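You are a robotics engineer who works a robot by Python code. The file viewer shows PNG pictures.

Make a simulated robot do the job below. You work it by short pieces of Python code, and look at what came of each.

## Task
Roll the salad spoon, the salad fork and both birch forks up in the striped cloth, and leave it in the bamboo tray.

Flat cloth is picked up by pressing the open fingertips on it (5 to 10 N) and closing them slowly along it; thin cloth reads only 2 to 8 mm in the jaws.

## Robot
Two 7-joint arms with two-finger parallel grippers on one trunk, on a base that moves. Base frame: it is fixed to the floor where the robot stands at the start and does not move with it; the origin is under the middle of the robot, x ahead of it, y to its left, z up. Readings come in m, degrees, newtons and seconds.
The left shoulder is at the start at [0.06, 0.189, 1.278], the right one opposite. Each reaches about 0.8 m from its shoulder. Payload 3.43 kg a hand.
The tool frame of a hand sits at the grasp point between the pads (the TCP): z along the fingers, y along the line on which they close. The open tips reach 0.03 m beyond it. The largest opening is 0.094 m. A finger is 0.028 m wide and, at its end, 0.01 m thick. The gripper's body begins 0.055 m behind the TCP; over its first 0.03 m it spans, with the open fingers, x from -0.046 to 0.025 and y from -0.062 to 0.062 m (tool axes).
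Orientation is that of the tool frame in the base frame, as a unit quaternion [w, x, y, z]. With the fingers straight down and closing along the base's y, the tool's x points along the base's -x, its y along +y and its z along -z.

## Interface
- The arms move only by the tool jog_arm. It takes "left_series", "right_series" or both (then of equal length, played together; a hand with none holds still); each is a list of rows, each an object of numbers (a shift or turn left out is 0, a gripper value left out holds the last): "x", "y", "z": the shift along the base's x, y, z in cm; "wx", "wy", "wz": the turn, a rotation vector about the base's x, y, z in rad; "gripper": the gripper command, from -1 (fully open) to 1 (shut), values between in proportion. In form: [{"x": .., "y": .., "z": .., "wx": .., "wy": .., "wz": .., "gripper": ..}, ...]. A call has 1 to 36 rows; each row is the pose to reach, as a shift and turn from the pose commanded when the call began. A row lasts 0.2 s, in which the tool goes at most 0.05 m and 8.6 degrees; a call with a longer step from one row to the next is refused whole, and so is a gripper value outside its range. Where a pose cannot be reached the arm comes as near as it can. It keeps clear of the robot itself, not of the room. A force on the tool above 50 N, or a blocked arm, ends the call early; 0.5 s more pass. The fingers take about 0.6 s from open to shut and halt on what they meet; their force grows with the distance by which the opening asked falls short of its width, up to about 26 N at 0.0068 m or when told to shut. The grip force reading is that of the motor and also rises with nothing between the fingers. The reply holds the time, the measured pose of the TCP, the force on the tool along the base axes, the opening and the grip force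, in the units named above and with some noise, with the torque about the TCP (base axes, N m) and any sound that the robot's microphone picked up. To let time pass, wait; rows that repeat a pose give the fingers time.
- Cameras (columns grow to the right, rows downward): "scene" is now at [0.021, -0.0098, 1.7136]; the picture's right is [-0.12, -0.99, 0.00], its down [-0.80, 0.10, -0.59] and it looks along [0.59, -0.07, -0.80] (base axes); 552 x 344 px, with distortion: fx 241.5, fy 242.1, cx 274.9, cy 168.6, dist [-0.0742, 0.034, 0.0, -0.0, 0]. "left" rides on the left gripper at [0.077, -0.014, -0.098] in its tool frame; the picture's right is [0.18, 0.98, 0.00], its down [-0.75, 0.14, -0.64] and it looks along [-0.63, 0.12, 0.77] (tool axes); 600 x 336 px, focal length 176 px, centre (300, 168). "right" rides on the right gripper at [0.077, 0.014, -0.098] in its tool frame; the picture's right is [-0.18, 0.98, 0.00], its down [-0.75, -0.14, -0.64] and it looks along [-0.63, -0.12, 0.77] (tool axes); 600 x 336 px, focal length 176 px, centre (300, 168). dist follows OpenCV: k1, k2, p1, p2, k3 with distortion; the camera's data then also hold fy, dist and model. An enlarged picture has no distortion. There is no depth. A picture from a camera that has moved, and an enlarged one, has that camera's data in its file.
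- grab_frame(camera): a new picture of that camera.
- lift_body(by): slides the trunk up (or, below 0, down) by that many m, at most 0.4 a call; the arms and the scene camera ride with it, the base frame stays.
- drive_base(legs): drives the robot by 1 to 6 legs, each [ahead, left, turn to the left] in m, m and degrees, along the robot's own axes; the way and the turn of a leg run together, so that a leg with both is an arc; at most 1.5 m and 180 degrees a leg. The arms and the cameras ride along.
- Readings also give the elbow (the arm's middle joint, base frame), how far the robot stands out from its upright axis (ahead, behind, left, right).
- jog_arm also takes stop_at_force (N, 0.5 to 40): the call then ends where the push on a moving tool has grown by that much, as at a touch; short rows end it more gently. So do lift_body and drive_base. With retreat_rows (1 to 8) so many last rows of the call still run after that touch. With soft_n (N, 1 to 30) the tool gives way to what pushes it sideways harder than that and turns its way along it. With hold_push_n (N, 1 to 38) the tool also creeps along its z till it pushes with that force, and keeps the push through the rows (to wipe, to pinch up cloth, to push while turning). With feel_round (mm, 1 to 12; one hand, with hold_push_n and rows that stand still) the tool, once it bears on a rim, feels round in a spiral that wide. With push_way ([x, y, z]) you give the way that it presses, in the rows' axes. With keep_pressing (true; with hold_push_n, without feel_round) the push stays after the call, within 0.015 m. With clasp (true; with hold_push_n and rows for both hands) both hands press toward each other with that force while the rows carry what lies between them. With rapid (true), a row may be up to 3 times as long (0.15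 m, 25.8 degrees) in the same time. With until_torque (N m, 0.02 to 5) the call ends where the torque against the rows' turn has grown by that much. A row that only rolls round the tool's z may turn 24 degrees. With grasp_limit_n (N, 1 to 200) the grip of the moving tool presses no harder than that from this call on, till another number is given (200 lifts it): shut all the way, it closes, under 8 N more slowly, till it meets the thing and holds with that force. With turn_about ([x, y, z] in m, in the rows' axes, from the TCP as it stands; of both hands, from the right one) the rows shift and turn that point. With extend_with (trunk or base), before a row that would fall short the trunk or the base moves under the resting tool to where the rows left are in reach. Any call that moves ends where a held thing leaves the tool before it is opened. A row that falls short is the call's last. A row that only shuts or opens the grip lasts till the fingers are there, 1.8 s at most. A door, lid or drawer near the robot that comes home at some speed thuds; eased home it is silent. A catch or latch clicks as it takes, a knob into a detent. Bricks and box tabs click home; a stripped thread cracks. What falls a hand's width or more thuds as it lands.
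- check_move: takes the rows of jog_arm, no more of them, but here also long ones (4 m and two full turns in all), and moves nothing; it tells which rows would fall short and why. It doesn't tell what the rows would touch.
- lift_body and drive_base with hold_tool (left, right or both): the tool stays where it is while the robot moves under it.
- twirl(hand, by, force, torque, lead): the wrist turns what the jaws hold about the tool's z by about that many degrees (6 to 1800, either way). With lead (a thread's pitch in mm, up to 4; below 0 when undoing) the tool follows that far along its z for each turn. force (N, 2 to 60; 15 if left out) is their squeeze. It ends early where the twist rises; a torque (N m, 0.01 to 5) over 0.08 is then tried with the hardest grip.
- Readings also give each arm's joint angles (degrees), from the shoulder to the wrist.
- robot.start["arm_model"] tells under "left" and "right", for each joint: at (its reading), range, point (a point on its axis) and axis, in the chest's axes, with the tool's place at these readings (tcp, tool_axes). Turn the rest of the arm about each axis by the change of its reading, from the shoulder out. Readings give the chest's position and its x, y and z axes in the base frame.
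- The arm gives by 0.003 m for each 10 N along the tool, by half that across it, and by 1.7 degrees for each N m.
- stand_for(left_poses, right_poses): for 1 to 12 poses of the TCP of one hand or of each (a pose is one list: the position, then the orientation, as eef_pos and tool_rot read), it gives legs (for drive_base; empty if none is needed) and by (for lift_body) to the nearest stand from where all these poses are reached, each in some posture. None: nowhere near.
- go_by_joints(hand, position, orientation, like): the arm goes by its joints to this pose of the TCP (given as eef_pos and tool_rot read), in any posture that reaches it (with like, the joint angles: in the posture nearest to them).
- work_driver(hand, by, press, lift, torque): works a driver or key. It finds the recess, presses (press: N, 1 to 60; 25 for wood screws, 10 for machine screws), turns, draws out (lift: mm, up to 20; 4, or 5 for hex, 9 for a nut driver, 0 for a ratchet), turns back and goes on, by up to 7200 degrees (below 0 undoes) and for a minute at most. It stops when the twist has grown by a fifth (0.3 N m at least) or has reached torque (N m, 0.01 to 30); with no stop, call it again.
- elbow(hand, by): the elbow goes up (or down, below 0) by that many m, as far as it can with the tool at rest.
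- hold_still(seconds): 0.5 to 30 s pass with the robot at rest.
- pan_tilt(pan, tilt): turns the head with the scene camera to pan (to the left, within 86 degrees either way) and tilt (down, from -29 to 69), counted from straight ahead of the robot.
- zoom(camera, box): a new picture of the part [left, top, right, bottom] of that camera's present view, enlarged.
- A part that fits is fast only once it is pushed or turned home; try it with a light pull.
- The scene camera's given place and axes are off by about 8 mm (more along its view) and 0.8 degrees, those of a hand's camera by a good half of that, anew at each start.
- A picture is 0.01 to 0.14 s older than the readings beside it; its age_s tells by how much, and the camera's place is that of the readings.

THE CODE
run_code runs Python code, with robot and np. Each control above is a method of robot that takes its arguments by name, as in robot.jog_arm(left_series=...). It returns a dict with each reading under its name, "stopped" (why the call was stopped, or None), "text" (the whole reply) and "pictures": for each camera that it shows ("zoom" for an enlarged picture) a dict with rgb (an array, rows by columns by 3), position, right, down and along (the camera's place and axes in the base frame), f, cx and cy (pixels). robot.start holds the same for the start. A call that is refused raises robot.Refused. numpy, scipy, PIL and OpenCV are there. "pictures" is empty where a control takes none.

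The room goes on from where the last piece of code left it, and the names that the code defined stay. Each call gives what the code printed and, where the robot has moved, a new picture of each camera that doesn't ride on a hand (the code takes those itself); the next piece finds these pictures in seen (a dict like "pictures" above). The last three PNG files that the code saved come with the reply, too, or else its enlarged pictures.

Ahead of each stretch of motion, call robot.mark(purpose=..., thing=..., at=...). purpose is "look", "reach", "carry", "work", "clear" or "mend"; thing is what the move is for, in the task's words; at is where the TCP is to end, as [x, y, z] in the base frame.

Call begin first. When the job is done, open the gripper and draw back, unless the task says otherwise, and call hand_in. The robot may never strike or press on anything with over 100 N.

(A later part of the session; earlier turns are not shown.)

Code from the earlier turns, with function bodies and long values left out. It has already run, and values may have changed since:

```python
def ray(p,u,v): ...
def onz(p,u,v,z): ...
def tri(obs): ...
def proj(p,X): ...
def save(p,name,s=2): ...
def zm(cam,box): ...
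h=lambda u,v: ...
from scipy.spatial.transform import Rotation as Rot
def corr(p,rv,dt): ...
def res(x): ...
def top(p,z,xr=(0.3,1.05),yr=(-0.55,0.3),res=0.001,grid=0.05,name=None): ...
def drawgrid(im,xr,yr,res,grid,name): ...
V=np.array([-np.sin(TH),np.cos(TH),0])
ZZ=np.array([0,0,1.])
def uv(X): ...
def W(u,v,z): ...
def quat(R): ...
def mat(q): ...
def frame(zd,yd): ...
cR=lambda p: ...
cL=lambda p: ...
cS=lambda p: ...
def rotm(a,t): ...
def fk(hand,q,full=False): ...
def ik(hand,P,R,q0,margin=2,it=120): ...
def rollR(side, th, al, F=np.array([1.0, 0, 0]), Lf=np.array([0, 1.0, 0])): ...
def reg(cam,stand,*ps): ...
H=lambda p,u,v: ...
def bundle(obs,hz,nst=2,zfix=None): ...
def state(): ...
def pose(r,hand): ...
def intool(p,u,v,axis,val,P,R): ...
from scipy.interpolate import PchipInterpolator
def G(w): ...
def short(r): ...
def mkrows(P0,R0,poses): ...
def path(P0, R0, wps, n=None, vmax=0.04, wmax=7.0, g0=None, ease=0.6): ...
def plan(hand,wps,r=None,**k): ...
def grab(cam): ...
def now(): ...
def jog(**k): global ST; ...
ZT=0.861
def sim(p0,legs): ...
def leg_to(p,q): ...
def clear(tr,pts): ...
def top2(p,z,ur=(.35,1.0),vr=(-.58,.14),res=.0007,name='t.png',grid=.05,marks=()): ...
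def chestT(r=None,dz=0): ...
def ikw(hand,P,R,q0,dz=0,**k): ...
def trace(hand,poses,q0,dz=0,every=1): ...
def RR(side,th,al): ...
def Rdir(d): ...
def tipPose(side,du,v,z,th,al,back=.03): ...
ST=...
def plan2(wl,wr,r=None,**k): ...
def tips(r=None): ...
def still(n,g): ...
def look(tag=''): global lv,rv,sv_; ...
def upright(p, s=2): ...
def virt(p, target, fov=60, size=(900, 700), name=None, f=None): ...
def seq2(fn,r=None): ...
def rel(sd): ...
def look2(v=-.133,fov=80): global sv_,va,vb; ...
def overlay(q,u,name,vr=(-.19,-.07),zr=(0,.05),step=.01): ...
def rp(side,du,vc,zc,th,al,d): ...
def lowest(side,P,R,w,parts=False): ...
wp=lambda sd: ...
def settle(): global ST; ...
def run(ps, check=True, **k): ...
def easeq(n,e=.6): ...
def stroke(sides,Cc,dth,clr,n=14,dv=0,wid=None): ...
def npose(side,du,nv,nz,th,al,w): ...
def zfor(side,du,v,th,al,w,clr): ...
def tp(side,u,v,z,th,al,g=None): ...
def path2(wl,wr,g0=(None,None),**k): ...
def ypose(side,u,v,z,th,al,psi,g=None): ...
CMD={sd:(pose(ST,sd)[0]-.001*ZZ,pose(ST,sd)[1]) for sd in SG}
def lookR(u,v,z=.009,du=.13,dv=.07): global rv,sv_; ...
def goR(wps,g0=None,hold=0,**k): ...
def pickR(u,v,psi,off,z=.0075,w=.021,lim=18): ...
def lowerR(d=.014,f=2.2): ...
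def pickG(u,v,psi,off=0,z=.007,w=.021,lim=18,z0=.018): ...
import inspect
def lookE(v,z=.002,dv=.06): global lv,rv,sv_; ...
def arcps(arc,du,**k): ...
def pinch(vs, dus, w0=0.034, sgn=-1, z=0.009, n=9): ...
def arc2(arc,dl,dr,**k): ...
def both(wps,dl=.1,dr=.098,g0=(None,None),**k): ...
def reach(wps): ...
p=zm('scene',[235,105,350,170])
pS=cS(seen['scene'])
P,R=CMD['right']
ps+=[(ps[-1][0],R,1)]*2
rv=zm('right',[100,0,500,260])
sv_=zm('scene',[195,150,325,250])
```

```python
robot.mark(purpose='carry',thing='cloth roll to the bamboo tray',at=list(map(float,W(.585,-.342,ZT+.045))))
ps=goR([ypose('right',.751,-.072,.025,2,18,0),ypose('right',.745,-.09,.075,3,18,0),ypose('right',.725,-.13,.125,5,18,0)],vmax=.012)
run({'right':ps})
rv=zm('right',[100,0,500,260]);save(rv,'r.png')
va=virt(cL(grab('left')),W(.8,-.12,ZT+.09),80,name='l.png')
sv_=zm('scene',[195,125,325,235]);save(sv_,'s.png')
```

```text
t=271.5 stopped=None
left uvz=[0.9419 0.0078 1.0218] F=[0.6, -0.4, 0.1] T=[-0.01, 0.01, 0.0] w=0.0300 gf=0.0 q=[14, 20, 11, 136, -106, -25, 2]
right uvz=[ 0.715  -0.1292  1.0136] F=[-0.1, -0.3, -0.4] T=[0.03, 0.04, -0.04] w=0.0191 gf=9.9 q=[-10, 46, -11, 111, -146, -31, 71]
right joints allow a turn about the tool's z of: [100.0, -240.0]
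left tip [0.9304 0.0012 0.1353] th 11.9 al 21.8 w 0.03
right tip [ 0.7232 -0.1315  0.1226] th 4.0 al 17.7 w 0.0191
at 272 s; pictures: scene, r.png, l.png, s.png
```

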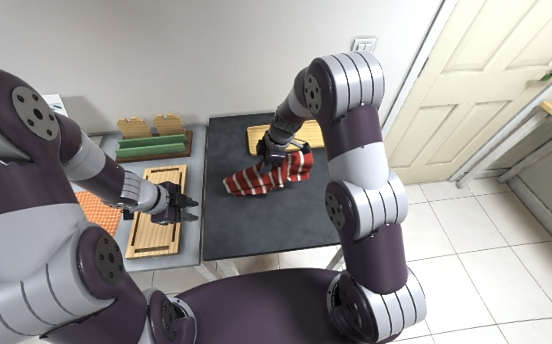

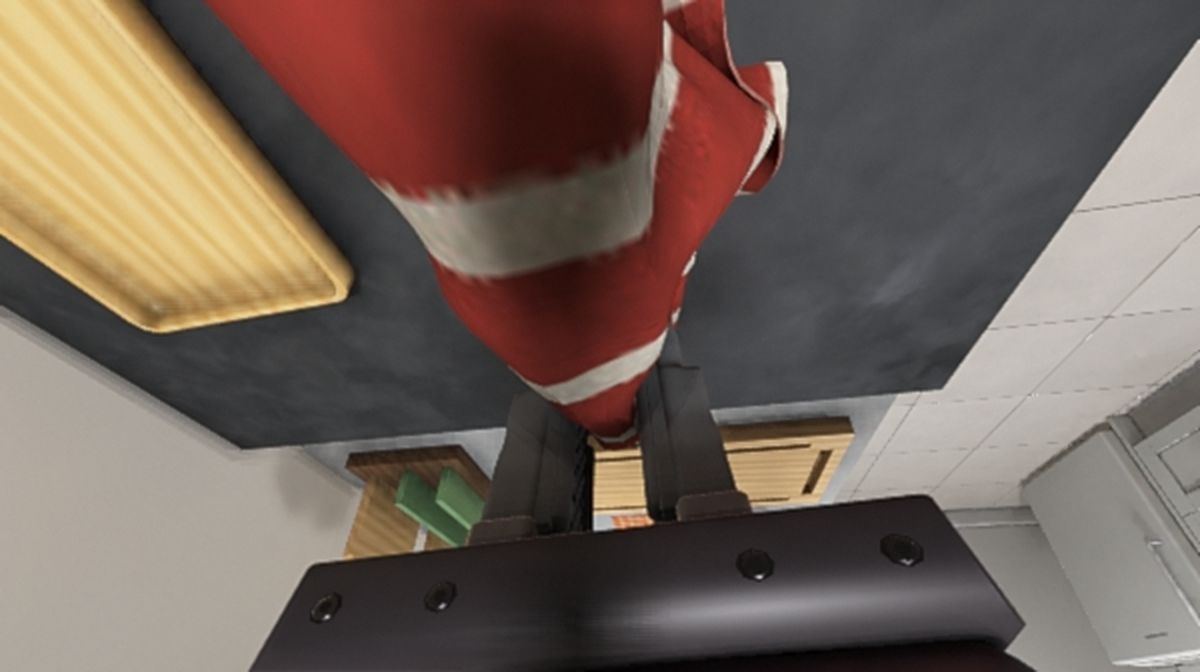

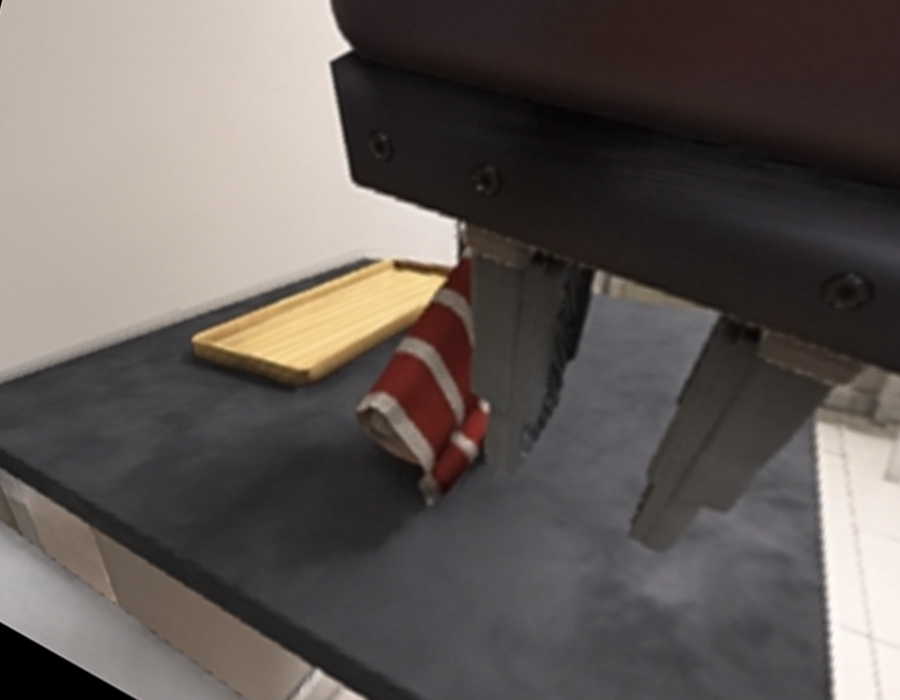

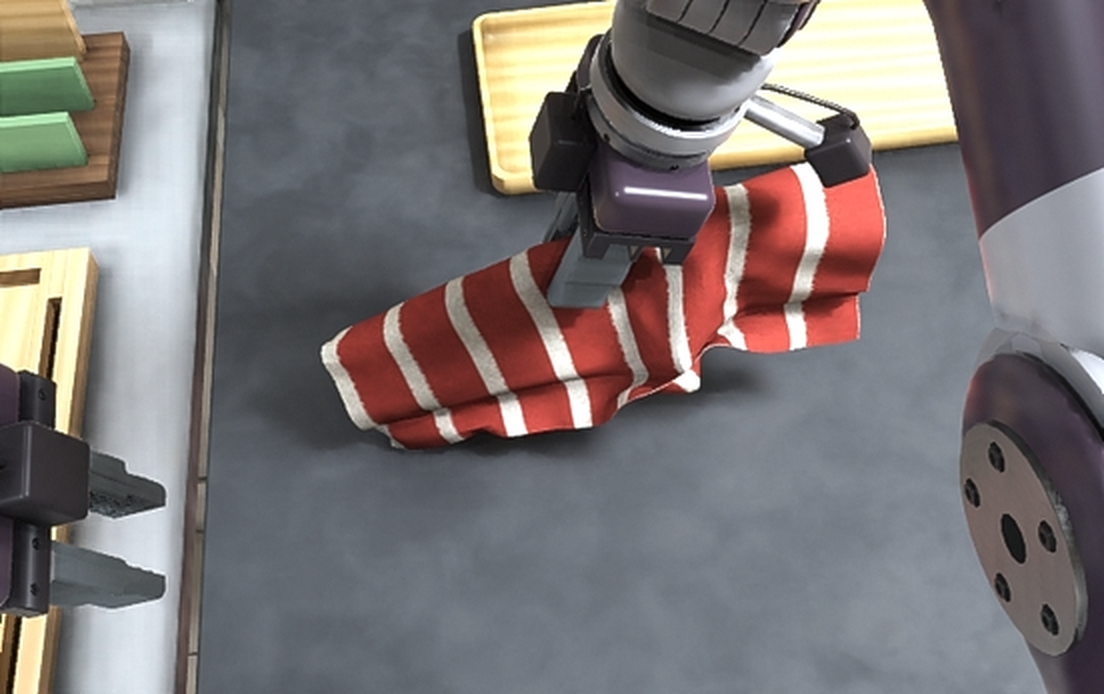

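```python
lz=zm('left',[230,110,350,200]);save(lz,'l.png');print(lz['rgb'].shape)
rz=grab('right');save(rz,'r.png')
s2=zm('scene',[215,135,320,205]);save(s2,'s.png');print(s2['rgb'].shape)
```

```text
(336, 600, 3)
(347, 552, 3)
at 272 s; pictures: l.png, r.png, s.png
```

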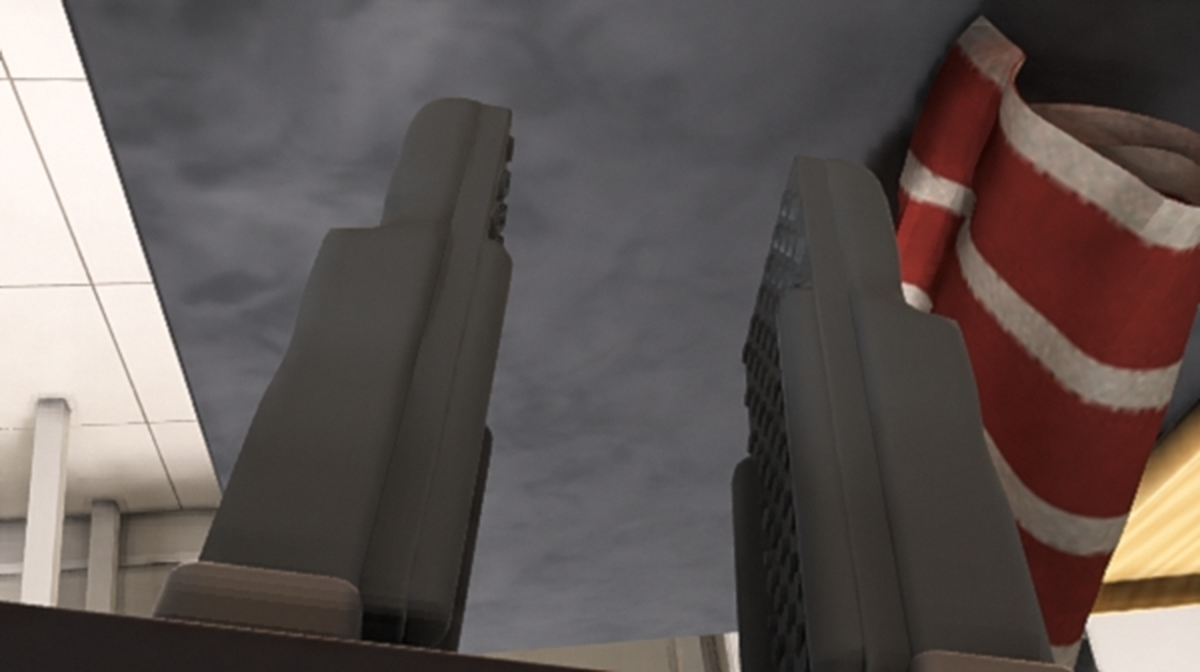

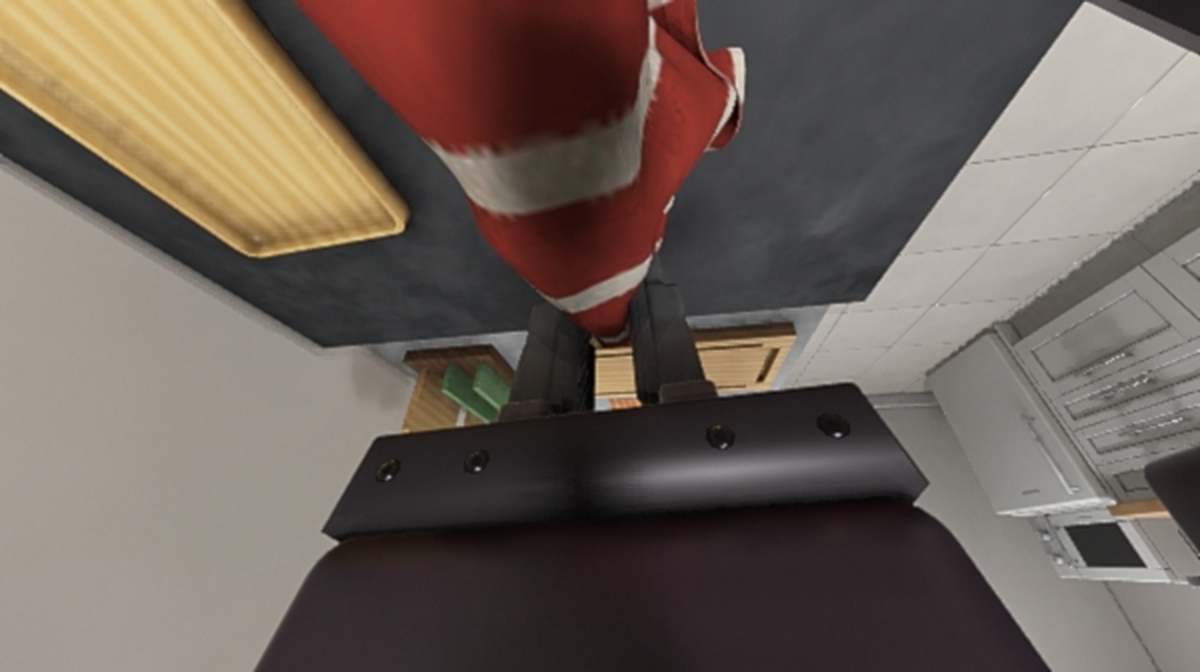

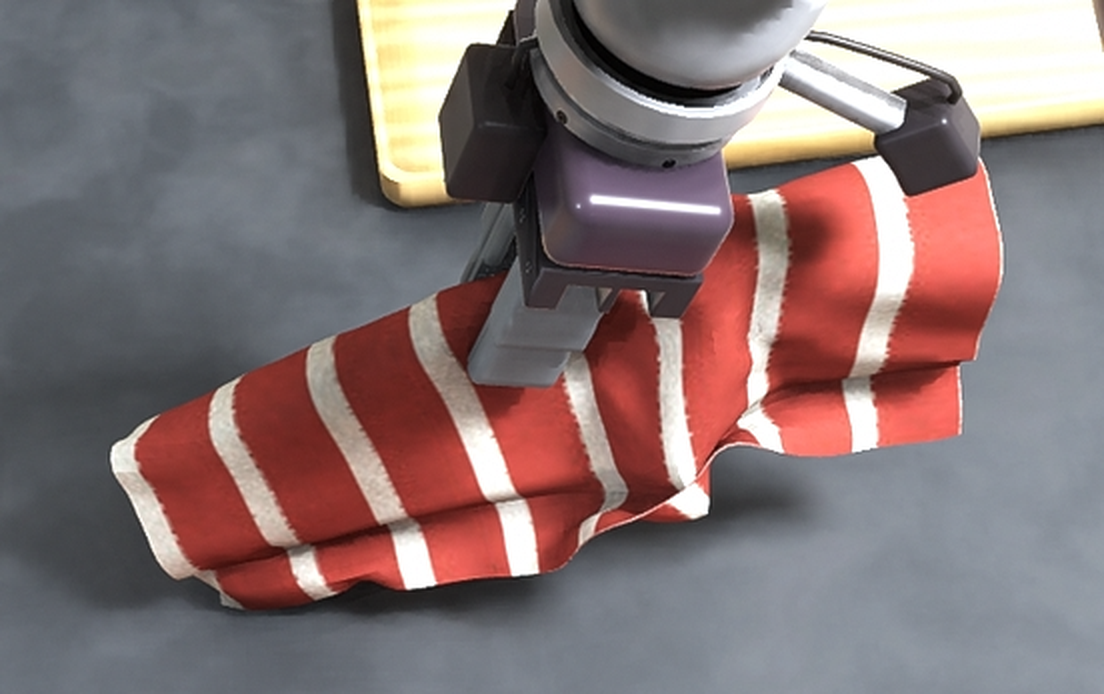

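```python
S2=cS(s2);LZ=cL(lz)
for a,b in[((122,460),(1180,228)),((228,605),(982,20)),((180,572),(1012,100)),((222,400),(1170,385)),((318,350),(1115,535)),((283,548),(968,222)),((315,595),(905,178))]:
    X,e=tri([(S2,a[0]/2,a[1]/2),(LZ,b[0]/2,b[1]/2)]);print(uv(X)-[0,0,ZT],e)
def onv(p,x,y,v):
    o,d=ray(p,x,y);t=(v-o@V)/(d@V);return uv(o+t*d)-[0,0,ZT]
for px,v in[((125,450),-.15),((228,385),-.148),((320,340),-.146),((425,298),-.144),((765,195),-.146),((875,162),-.15),((982,158),-.15),((978,358),-.11),((960,432),-.11),((535,572),-.115)]:
    print(px,onv(S2,px[0]/2,px[1]/2,v))
print(uv(rz['position'])-[0,0,ZT])
```

```text
[ 0.8584 -0.1277  0.0812] [0.0012, 0.0012]
[ 8.334e-01 -1.149e-01  2.000e-04] [0.0012, 0.0012]
[ 0.8455 -0.1084  0.0365] [0.0008, 0.0008]
[ 0.8231 -0.1379  0.0981] [0.0024, 0.0024]
[ 0.7884 -0.1368  0.1203] [0.0008, 0.0008]
[ 0.8091 -0.11    0.0433] [0.001, 0.001]
[ 0.8003 -0.1015  0.023 ] [0.0006, 0.0006]
(125, 450) [ 0.8619 -0.15    0.052 ]
(228, 385) [ 0.8213 -0.148   0.0882]
(320, 340) [ 0.7879 -0.146   0.1118]
(425, 298) [ 0.7519 -0.144   0.1322]
(765, 195) [ 0.6413 -0.146   0.1673]
(875, 162) [ 0.6057 -0.15    0.174 ]
(982, 158) [ 0.5707 -0.15    0.1713]
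(978, 358) [ 0.5734 -0.11    0.1172]
(960, 432) [ 0.5741 -0.11    0.0734]
(535, 572) [ 0.7219 -0.115  -0.0008]
[ 0.6106 -0.1099  0.2193]
at 272 s; pictures: none, as the robot has not moved
```

```python
for v,z in[(-.41,.11),(-.35,.016)]:
    for th in(15,20,25,30,35,40,45,50):
        t=reach([ypose('right',.68,-.2,.13,th/2,30,0),ypose('right',.59,v,z,th,36,2)])
        if 'every row' in t:print(v,z,th);break
    else:print(v,z,t[:200])
ps=goR([ypose('right',.712,-.15,.135,7,27,0),ypose('right',.69,-.185,.135,10,36,0)],vmax=.01,wmax=2.5)
run({'right':ps})
def lookT():
    global s2,lz,rz,S2,LZ
    rz=grab('right');save(rz,'r.png');t=uv(pose(ST,'right')[0])
    lz=grab('left');LZ=virt(cL(lz),W(t[0]+.08,t[1],t[2]-.06),60,name='l.png')
    c=proj(cS(grab('scene')),W(t[0],t[1],t[2]-.05)[None])[0][0]
    s2=zm('scene',[int(c[0]-60),int(c[1]-38),int(c[0]+60),int(c[1]+38)]);save(s2,'s.png');S2=cS(s2)
lookT()
```

```text
-0.41 0.11 45
-0.35 0.016 30
t=275.2 stopped=None
left uvz=[0.9417 0.0077 1.0218] F=[-0.3, 0.3, -0.1] T=[0.03, 0.0, 0.02] w=0.0300 gf=0.0 q=[14, 20, 11, 136, -106, -25, 1]
right uvz=[ 0.6739 -0.182   1.02  ] F=[-0.7, 0.2, -1.2] T=[0.03, 0.01, -0.04] w=0.0191 gf=9.9 q=[4, 53, -10, 102, -123, -45, 39]
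right joints allow a turn about the tool's z of: [130.0, -210.0]
left tip [0.9301 0.0012 0.1353] th 11.9 al 21.7 w 0.03
right tip [ 0.6909 -0.1849  0.1337] th 9.0 al 36.0 w 0.0191
at 275 s; pictures: scene, r.png, l.png, s.png
```

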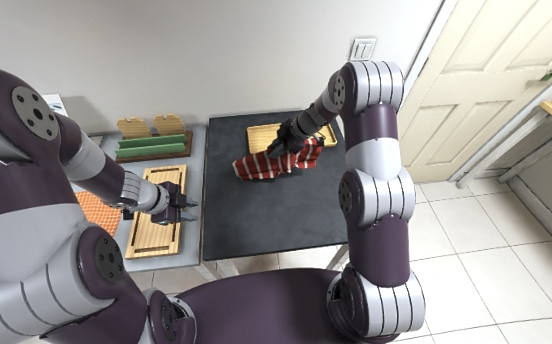

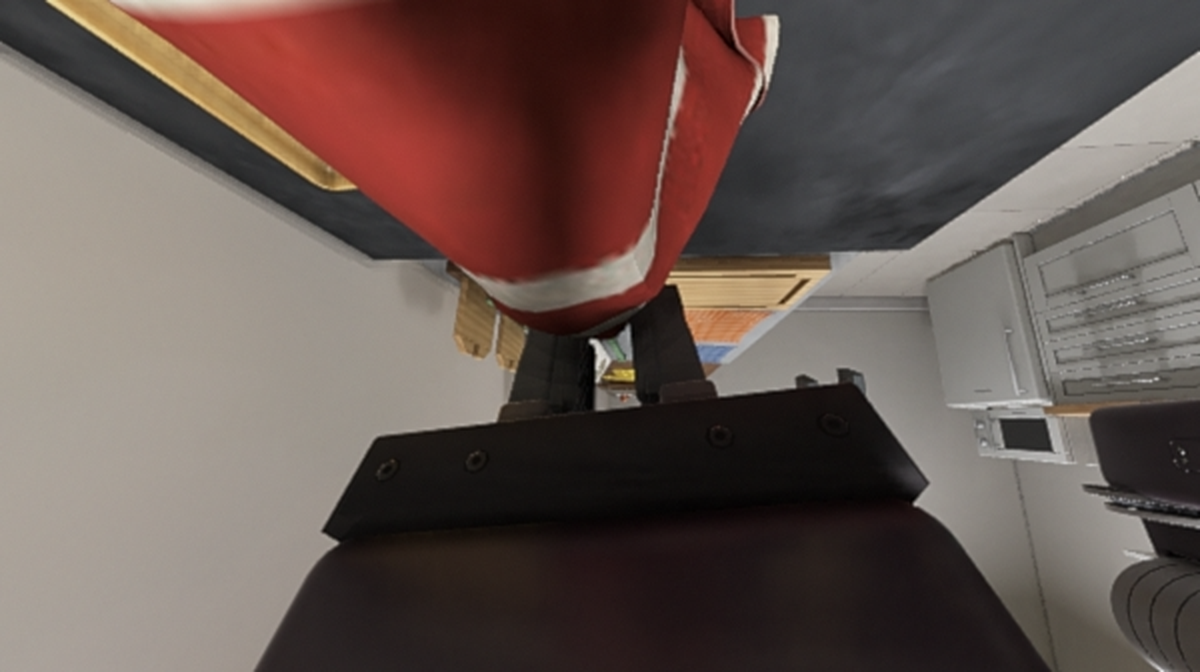

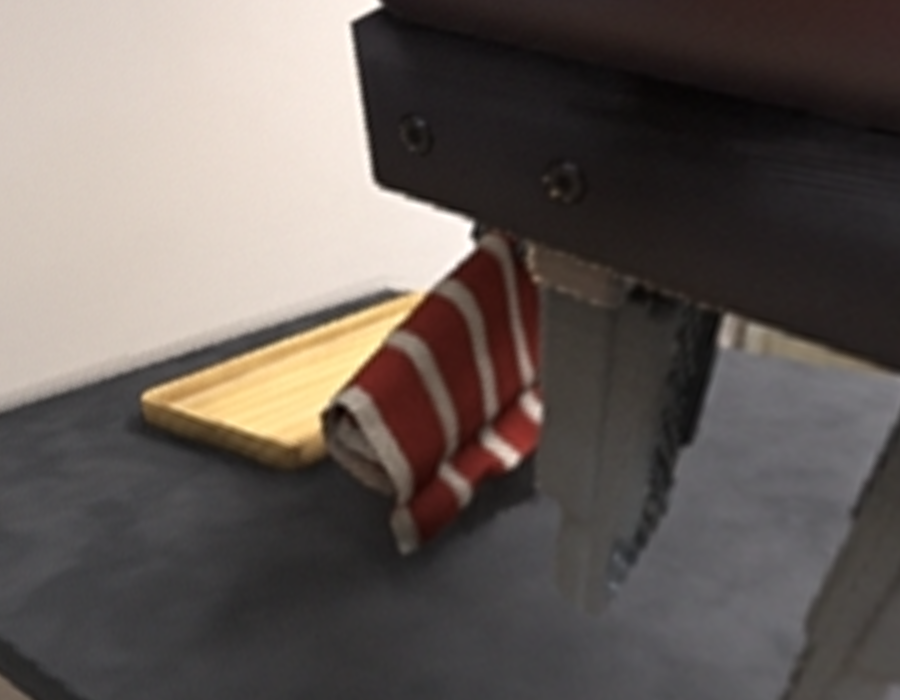

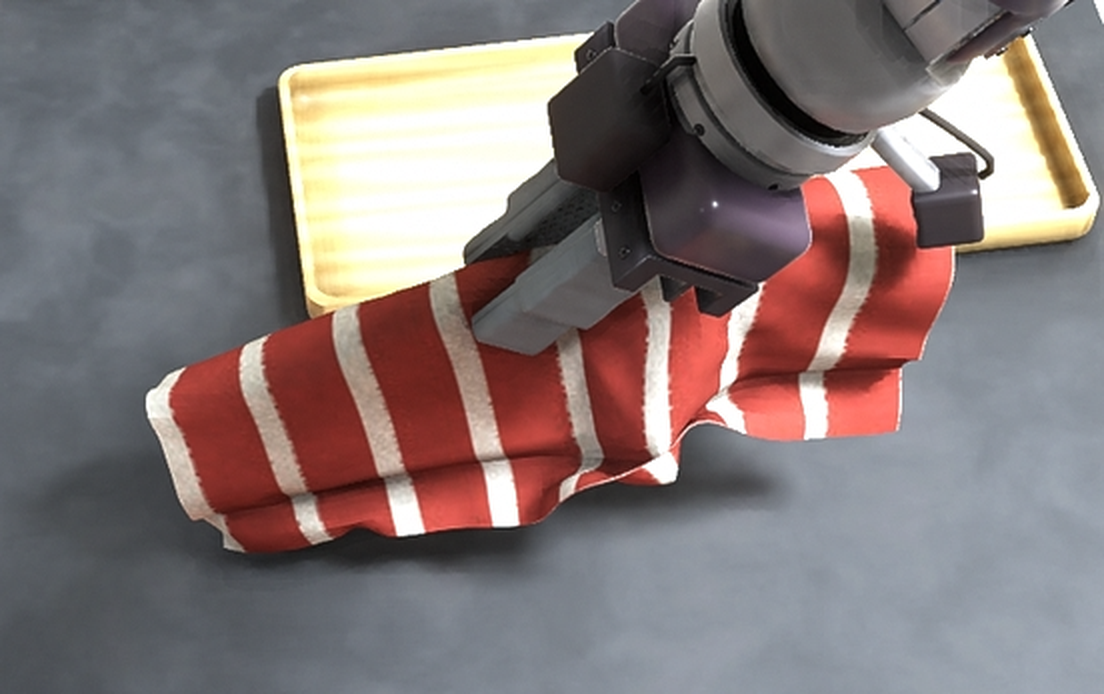

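```python
for a,b in[((160,392),(345,400)),((235,548),(405,550)),((200,515),(403,500)),((253,350),(395,335)),((345,312),(450,285)),((442,280),(492,240)),((315,538),(465,500)),((408,532),(512,466)),((293,492),(447,466)),((400,475),(488,433))]:
    X,e=tri([(S2,a[0]/2,a[1]/2),(LZ,*b)]);print(a,uv(X)-[0,0,ZT],e)
for px,v in[((845,172),-.2),((950,250),-.185),((920,358),-.165),((897,430),-.165),((815,438),-.165),((672,482),-.15)]:
    print(px,onv(S2,px[0]/2,px[1]/2,v))
top2(S2,ZT+.022,ur=(.37,.81),vr=(-.5,-.25),res=.0004,name='t.png',grid=.02)
print(uv(rz['position'])-[0,0,ZT])
```

```text
(160, 392) [ 0.8218 -0.1907  0.0922] [0.0009, 0.0009]
(235, 548) [ 0.8031 -0.1723  0.0112] [0.0004, 0.0004]
(200, 515) [ 0.8132 -0.1653  0.046 ] [0.0002, 0.0002]
(253, 350) [ 0.7848 -0.1912  0.1124] [0.0006, 0.0006]
(345, 312) [ 0.7486 -0.1872  0.1312] [0.0029, 0.0029]
(442, 280) [ 0.7129 -0.1848  0.1481] [0.0023, 0.0023]
(315, 538) [ 0.7699 -0.1611  0.0275] [0.0008, 0.0008]
(408, 532) [ 0.733  -0.1561  0.0325] [0.001, 0.001]
(293, 492) [ 0.7761 -0.1687  0.0477] [0.002, 0.002]
(400, 475) [ 0.7339 -0.1716  0.0485] [0.0018, 0.0018]
(845, 172) [ 0.5659 -0.2     0.1738]
(950, 250) [ 0.5257 -0.185   0.143 ]
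(920, 358) [ 0.5358 -0.165   0.1053]
(897, 430) [ 0.5381 -0.165   0.0597]
(815, 438) [ 0.571  -0.165   0.0596]
(672, 482) [ 0.6303 -0.15    0.0605]
[ 0.5533 -0.1614  0.1885]
at 275 s; pictures: t.png
```

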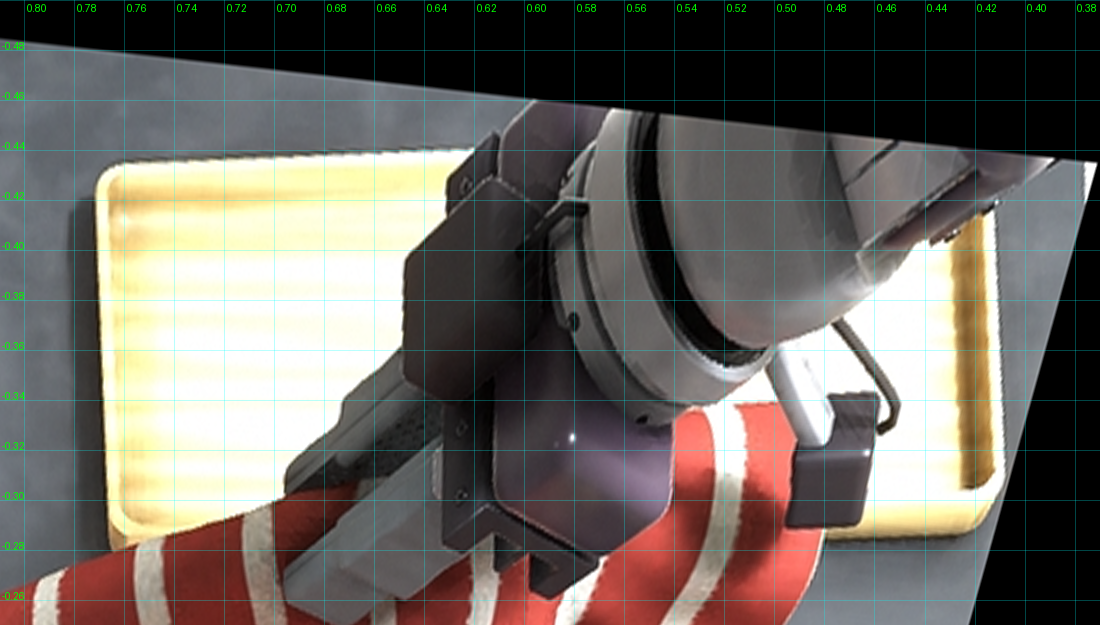

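```python
c=proj(cL(lz),W(.79,-.18,ZT+.08)[None])[0][0];print(c)
lz2=zm('left',[int(c[0]-50),int(c[1]-28),int(c[0]+50),int(c[1]+28)]);LZ2=virt(cL(lz2),W(.79,-.18,ZT+.075),28,name='l.png')
c=proj(cS(grab('scene')),W(.77,-.18,ZT+.08)[None])[0][0]
s3=zm('scene',[int(c[0]-35),int(c[1]-22),int(c[0]+35),int(c[1]+22)]);save(s3,'s.png')
print(uv(lz['position'])-[0,0,ZT])
```

```text
[373.36599194 160.6539757 ]
[1.0493 0.0348 0.2179]
at 275 s; pictures: l.png, s.png
```

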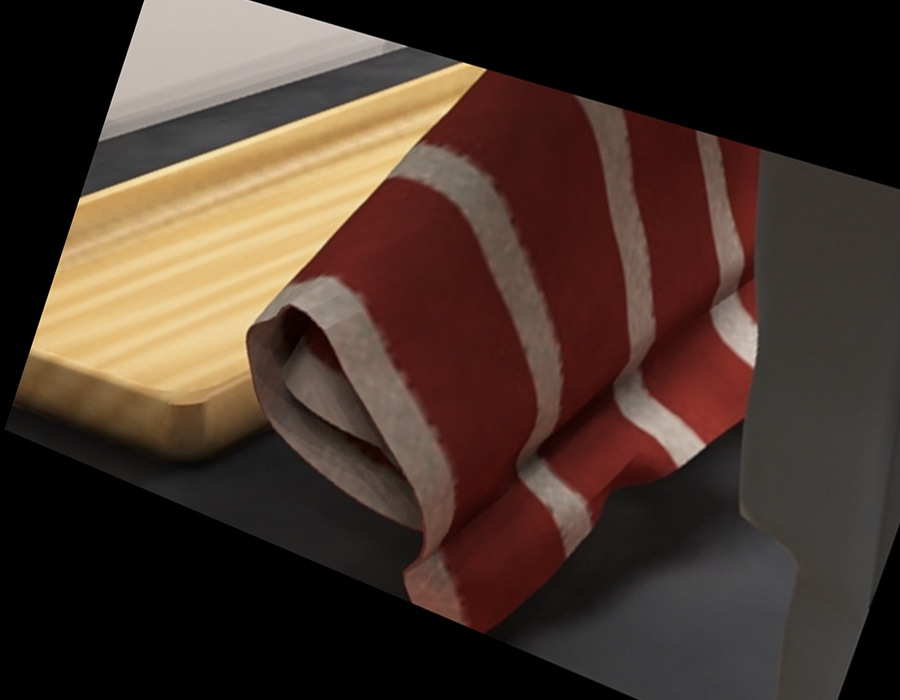

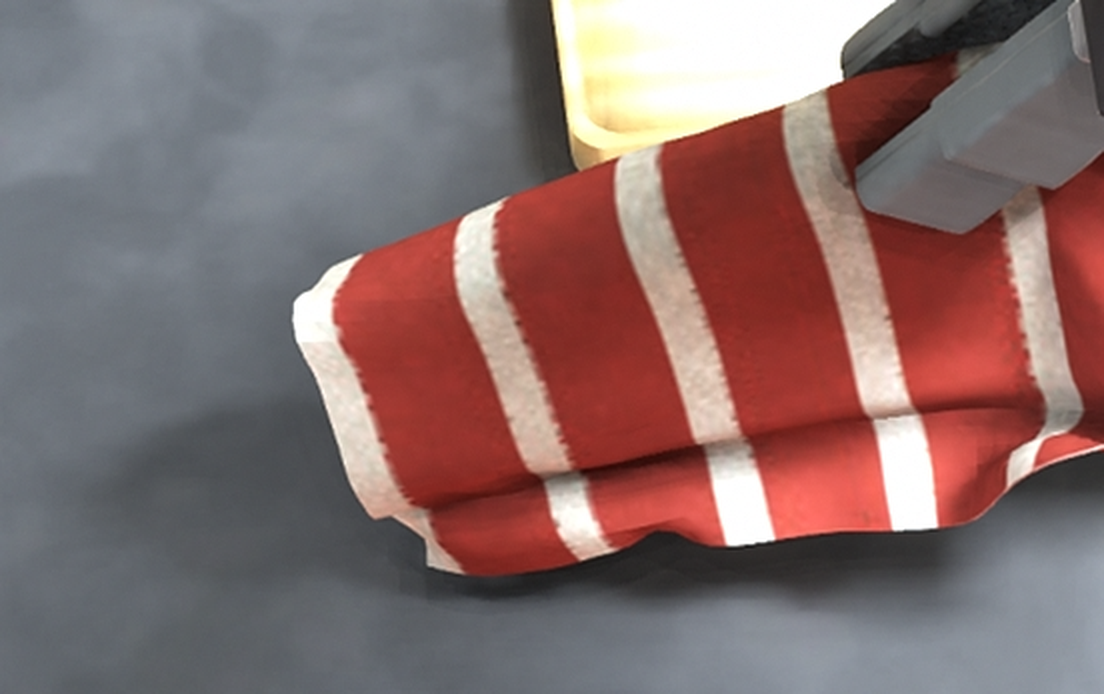

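```python
def ypath(keys,n):
    # keys: (u,v,z,th,al,psi), eased
    K=np.array(keys,float);t=np.linspace(0,1,len(K));f=PchipInterpolator(t,K);a=np.arange(1,n+1)/n
    s=.5*a+.5*(3*a*a-2*a**3)
    return [ypose('right',*f(x)) for x in s]
keysY=[(.69,-.185,.135,10,36,0),(.682,-.18,.148,10,31,45),(.665,-.18,.152,6,26,91),(.635,-.2,.152,-3,24,137),(.6,-.235,.15,-10,24,182)]
psY=ypath(keysY,35)
print(robot.check_move(right_series=mkrows(*CMD['right'],psY))['text'])
pp=[CMD['right']]+psY
print(max(np.degrees(Rot.from_matrix(pp[i+1][1]@pp[i][1].T).magnitude()) for i in range(len(psY))))
for v,z,psi in[(-.345,.095,188),(-.385,.016,182),(-.375,.016,182)]:
    for th in(15,20,25,30,35,40,45,50):
        ps=psY[2::3]+[psY[-1],ypose('right',.58,-.3,.12,-th*.7,24,184),ypose('right',.58,v,z,-th,24,psi)]
        t=robot.check_move(right_series=mkrows(*CMD['right'],ps))['text']
        if 'every row' in t:print(v,z,th);break
    else:print(v,z,t[:300])
```

```text
right hand would fall short: row 16, 17, 18, 19, 20, 21, 22, 23, 24, 25, 26, 27, 28, 29, 30, 31, 32, 33, 34, 35 (row 16: joint 3, 5 at its end (1 is at the shoulder); short by 0.003 m and 7.0 degrees; another posture of the arm reaches the last pose; with extend_with the robot looks for a place from which the rows are in reach)
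6.650134017139539
-0.345 0.095 right hand would fall short: row 6, 7, 8, 9, 10, 11, 12 (row 6: joint 3, 5 at its end (1 is at the shoulder); short by 0.005 m and 20.0 degrees; another posture of the arm reaches the last pose; with extend_with the robot looks for a place from which the rows are in reach)
-0.385 0.016 right hand would fall short: row 6, 7, 8, 9, 10, 11, 12 (row 6: joint 3, 5 at its end (1 is at the shoulder); short by 0.005 m and 20.0 degrees; another posture of the arm reaches the last pose; with extend_with the robot looks for a place from which the rows are in reach)
-0.375 0.016 right hand would fall short: row 6, 7, 8, 9, 10, 11, 12 (row 6: joint 3, 5 at its end (1 is at the shoulder); short by 0.005 m and 20.0 degrees; another posture of the arm reaches the last pose; with extend_with the robot looks for a place from which the rows are in reach)
at 275 s; pictures: scene
```

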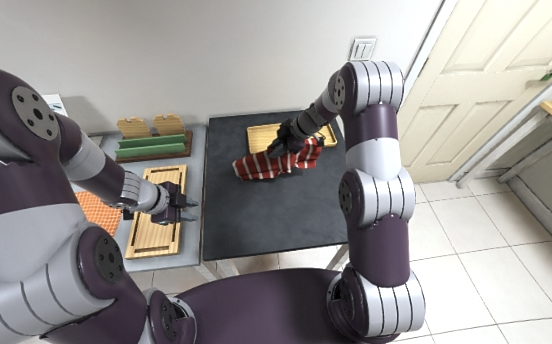

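```python
print([j['range'] for j in robot.start['arm_model']['right']['joints']] if 'joints' in robot.start['arm_model']['right'] else robot.start['arm_model']['right'].keys())
keysC=[(.69,-.185,.135,10,36,0),(.682,-.175,.15,8,32,-45),(.665,-.17,.158,0,30,-89),(.635,-.19,.156,-8,27,-133),(.6,-.235,.15,-14,24,-178)]
psC=ypath(keysC,35)
print(robot.check_move(right_series=mkrows(*CMD['right'],psC))['text'])
q0=np.array(ST['right_joint_angles'] if 'right_joint_angles' in ST else [4,53,-10,102,-123,-45,39],float)
ext=[ypose('right',.59,-.27,.135,-17,24,-177),ypose('right',.58,-.3,.12,-20,24,-176),ypose('right',.58,-.345,.095,-25,24,-172),ypose('right',.58,-.365,.05,-28,24,-175),ypose('right',.58,-.38,.016,-30,24,-178)]
trace('right',psC+ext,q0,every=2)
print([k for k in ST.keys() if 'right' in k])
```

```text
dict_keys(['at', 'range', 'point', 'axis', 'slides', 'tcp', 'tool_axes'])
every row is in reach
0 [3, 52, -10, 104, -119, -42, 38] 
2 [2, 49, -9, 108, -113, -37, 38] 
4 [1, 45, -8, 113, -106, -31, 39] 
6 [-1, 42, -7, 117, -96, -24, 39] 
8 [-4, 39, -6, 120, -83, -18, 38] 
10 [-7, 36, -4, 121, -66, -12, 33] 
12 [-10, 32, 2, 119, -43, -7, 24] 
14 [-12, 11, 40, 96, -16, 3, 11] 
16 [-13, 0, 60, 80, -28, 12, 36] 
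18 [-15, -3, 67, 72, -33, 19, 54] 
20 [-15, -2, 69, 66, -35, 25, 67] 
22 [-16, 0, 70, 61, -35, 30, 79] 
24 [-16, 3, 70, 56, -35, 36, 89] 
26 [-15, 8, 68, 51, -35, 41, 99] 
28 [-15, 12, 66, 46, -34, 45, 106] 
30 [-15, 18, 63, 42, -33, 50, 113] 
32 [-14, 23, 57, 41, -33, 53, 119] 
34 [-13, 31, 43, 50, -34, 53, 126] 
36 [-10, 45, 38, 39, -37, 48, 124] 
38 [-9, 69, 27, 22, -40, 43, 127] 
39 [-9, 88, 12, 14, -40, 47, 128] 
['right_eef_pos', 'right_tool_rot', 'right_ft_force', 'right_wrist_torque', 'right_grip_width', 'right_grasp_force', 'right_joint angles', 'right_elbow', "right joints allow a turn about the tool's z of"]
at 275 s; pictures: scene
```

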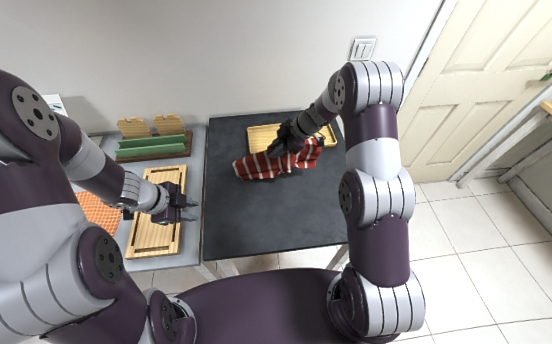

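```python
print(robot.start['arm_model']['right']['range'])
for v,z,psi in[(-.345,.095,-172),(-.385,.016,-178),(-.375,.016,-178)]:
    for th in(15,20,25,30,35,40,45,50):
        ps=psC[1::2]+[psC[-1],ypose('right',.59,-.27,.135,-(14+th)/2,24,-177),ypose('right',.58,-.31,.12,-th*.9,24,-176),ypose('right',.58,-.345,.095,-th,24,-172),ypose('right',.58,v,z,-th,24,psi)]
        t=robot.check_move(right_series=mkrows(*CMD['right'],ps))['text']
        if 'every row' in t:print(v,z,th);break
    else:print(v,z,t[:300])
print(uv(np.array(ST['right_elbow'])))
```

```text
[[-129.0, 129.0], [-18.0, 155.0], [-26.0, 95.0], [2.0, 147.0], [-164.0, 164.0], [-115.0, 55.0], [-172.0, 172.0]]
-0.345 0.095 15
-0.385 0.016 30
-0.375 0.016 25
[0.5586 0.0319 1.3856]
at 275 s; pictures: scene
```

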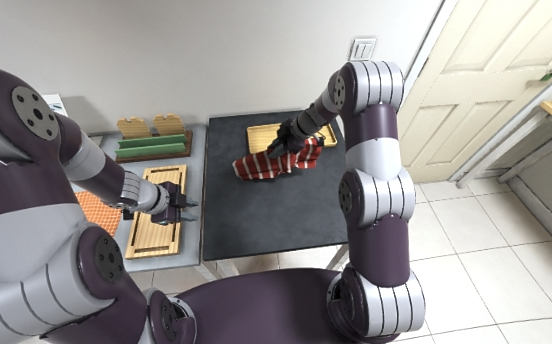

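```python
robot.mark(purpose='carry',thing='cloth roll to the bamboo tray',at=list(map(float,W(.59,-.365,ZT+.045))))
run({'right':psC})
rz=grab('right');save(rz,'r.png');t=uv(pose(ST,'right')[0])
c=proj(cL(grab('left')),W(.62,-.24,ZT+.1)[None])[0][0];print(c)
lz=zm('left',[int(c[0]-70),int(c[1]-45),int(c[0]+70),int(c[1]+45)]);LZ=virt(cL(lz),W(.62,-.24,ZT+.1),36,name='l.png')
c=proj(cS(grab('scene')),W(.6,-.26,ZT+.08)[None])[0][0]
s2=zm('scene',[int(c[0]-60),int(c[1]-38),int(c[0]+60),int(c[1]+38)]);save(s2,'s.png');S2=cS(s2)
```

```text
t=283.3 stopped=None
left uvz=[0.942  0.0077 1.0218] F=[-0.2, -1.1, -0.2] T=[0.0, 0.0, -0.03] w=0.0300 gf=0.1 q=[14, 20, 12, 136, -106, -25, 1]
right uvz=[ 0.612  -0.2275  1.0386] F=[0.9, -0.5, -1.2] T=[-0.01, -0.01, 0.0] w=0.0152 gf=12.1 q=[-14, 56, -15, 92, 140, -45, -46]
right joints allow a turn about the tool's z of: [210.0, -120.0]
left tip [0.9305 0.0011 0.1352] th 11.9 al 21.8 w 0.03
right tip [ 0.5995 -0.2347  0.1496] th 16.0 al -23.9 w 0.0152
[362.22493473 196.39240352]
at 284 s; pictures: scene, r.png, l.png, s.png
```

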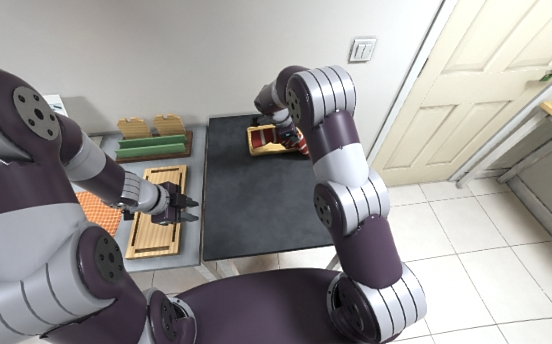

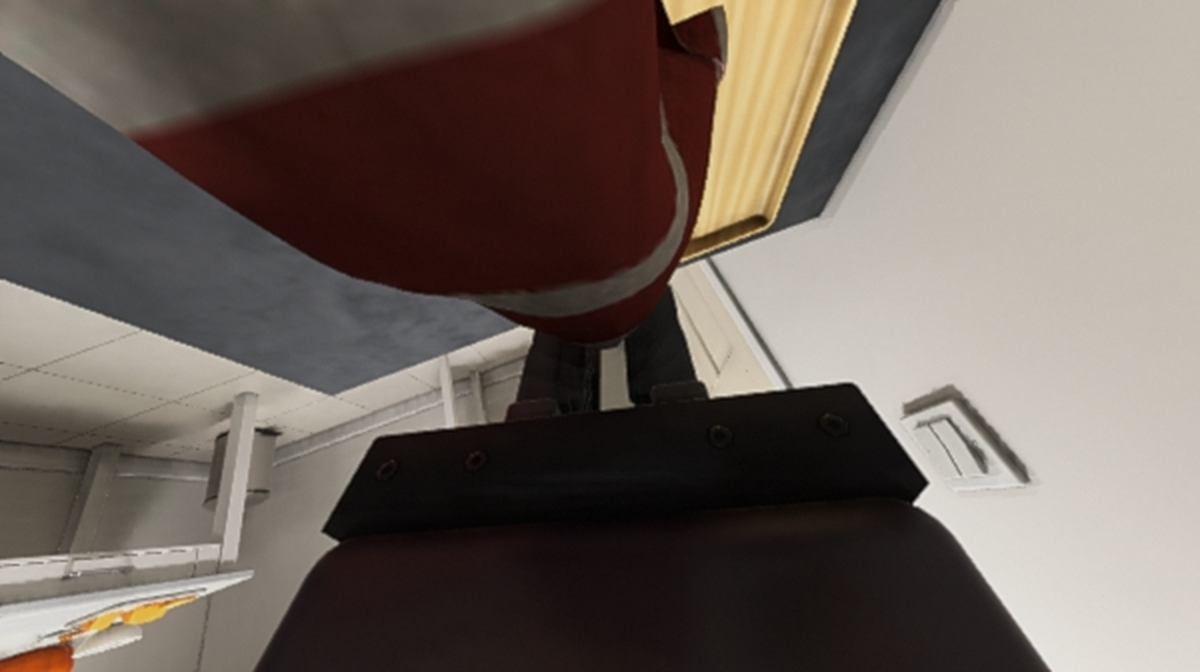

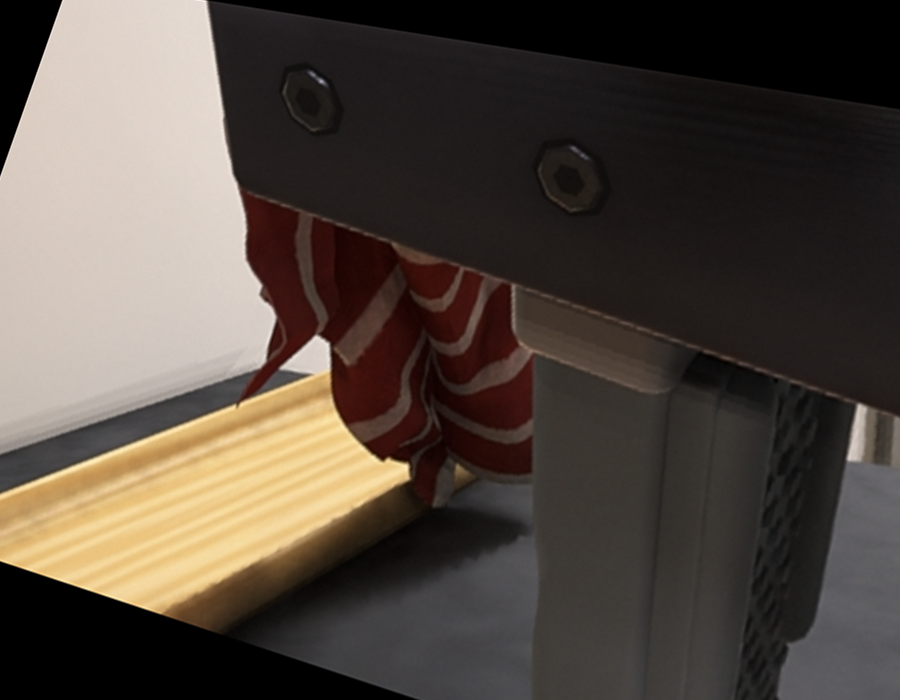

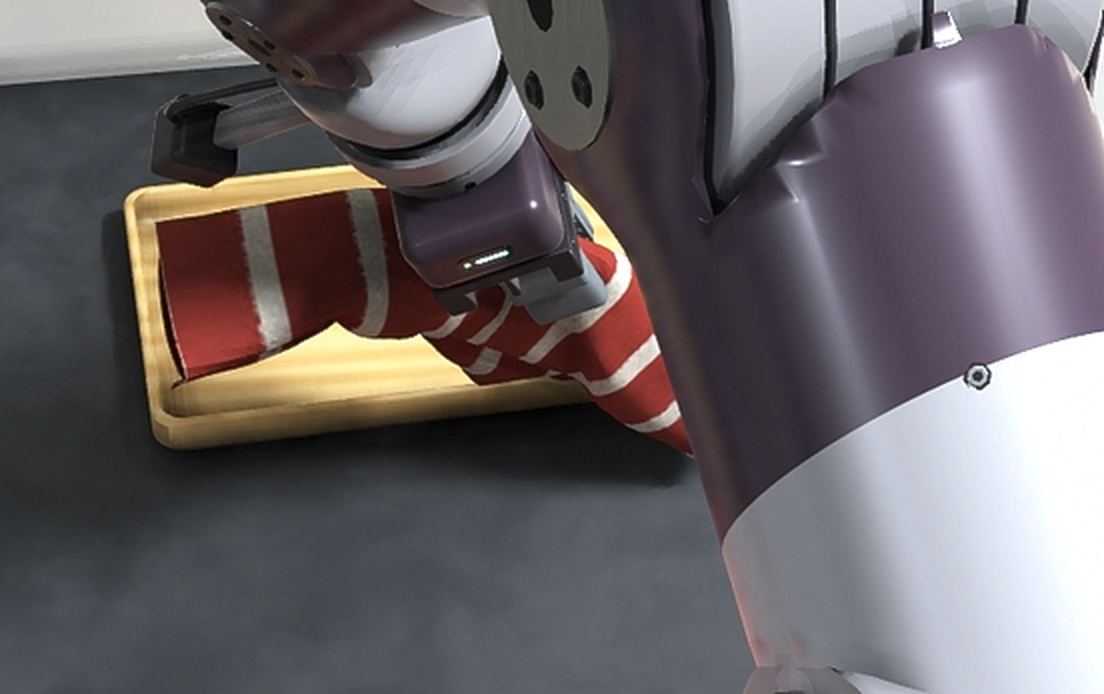

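```python
lz=zm('left',[290,140,420,215]);LZ=virt(cL(lz),W(.56,-.23,ZT+.06),36,name='l.png')
s2=zm('scene',[270,125,335,175]);save(s2,'s.png');S2=cS(s2)
rz=grab('right');RZ=virt(cR(rz),W(.55,-.24,ZT+.05),110,name='r.png')
print(uv(rz['position'])-[0,0,ZT])
```

```text
[ 0.7223 -0.2224  0.2345]
at 284 s; pictures: l.png, s.png, r.png
```

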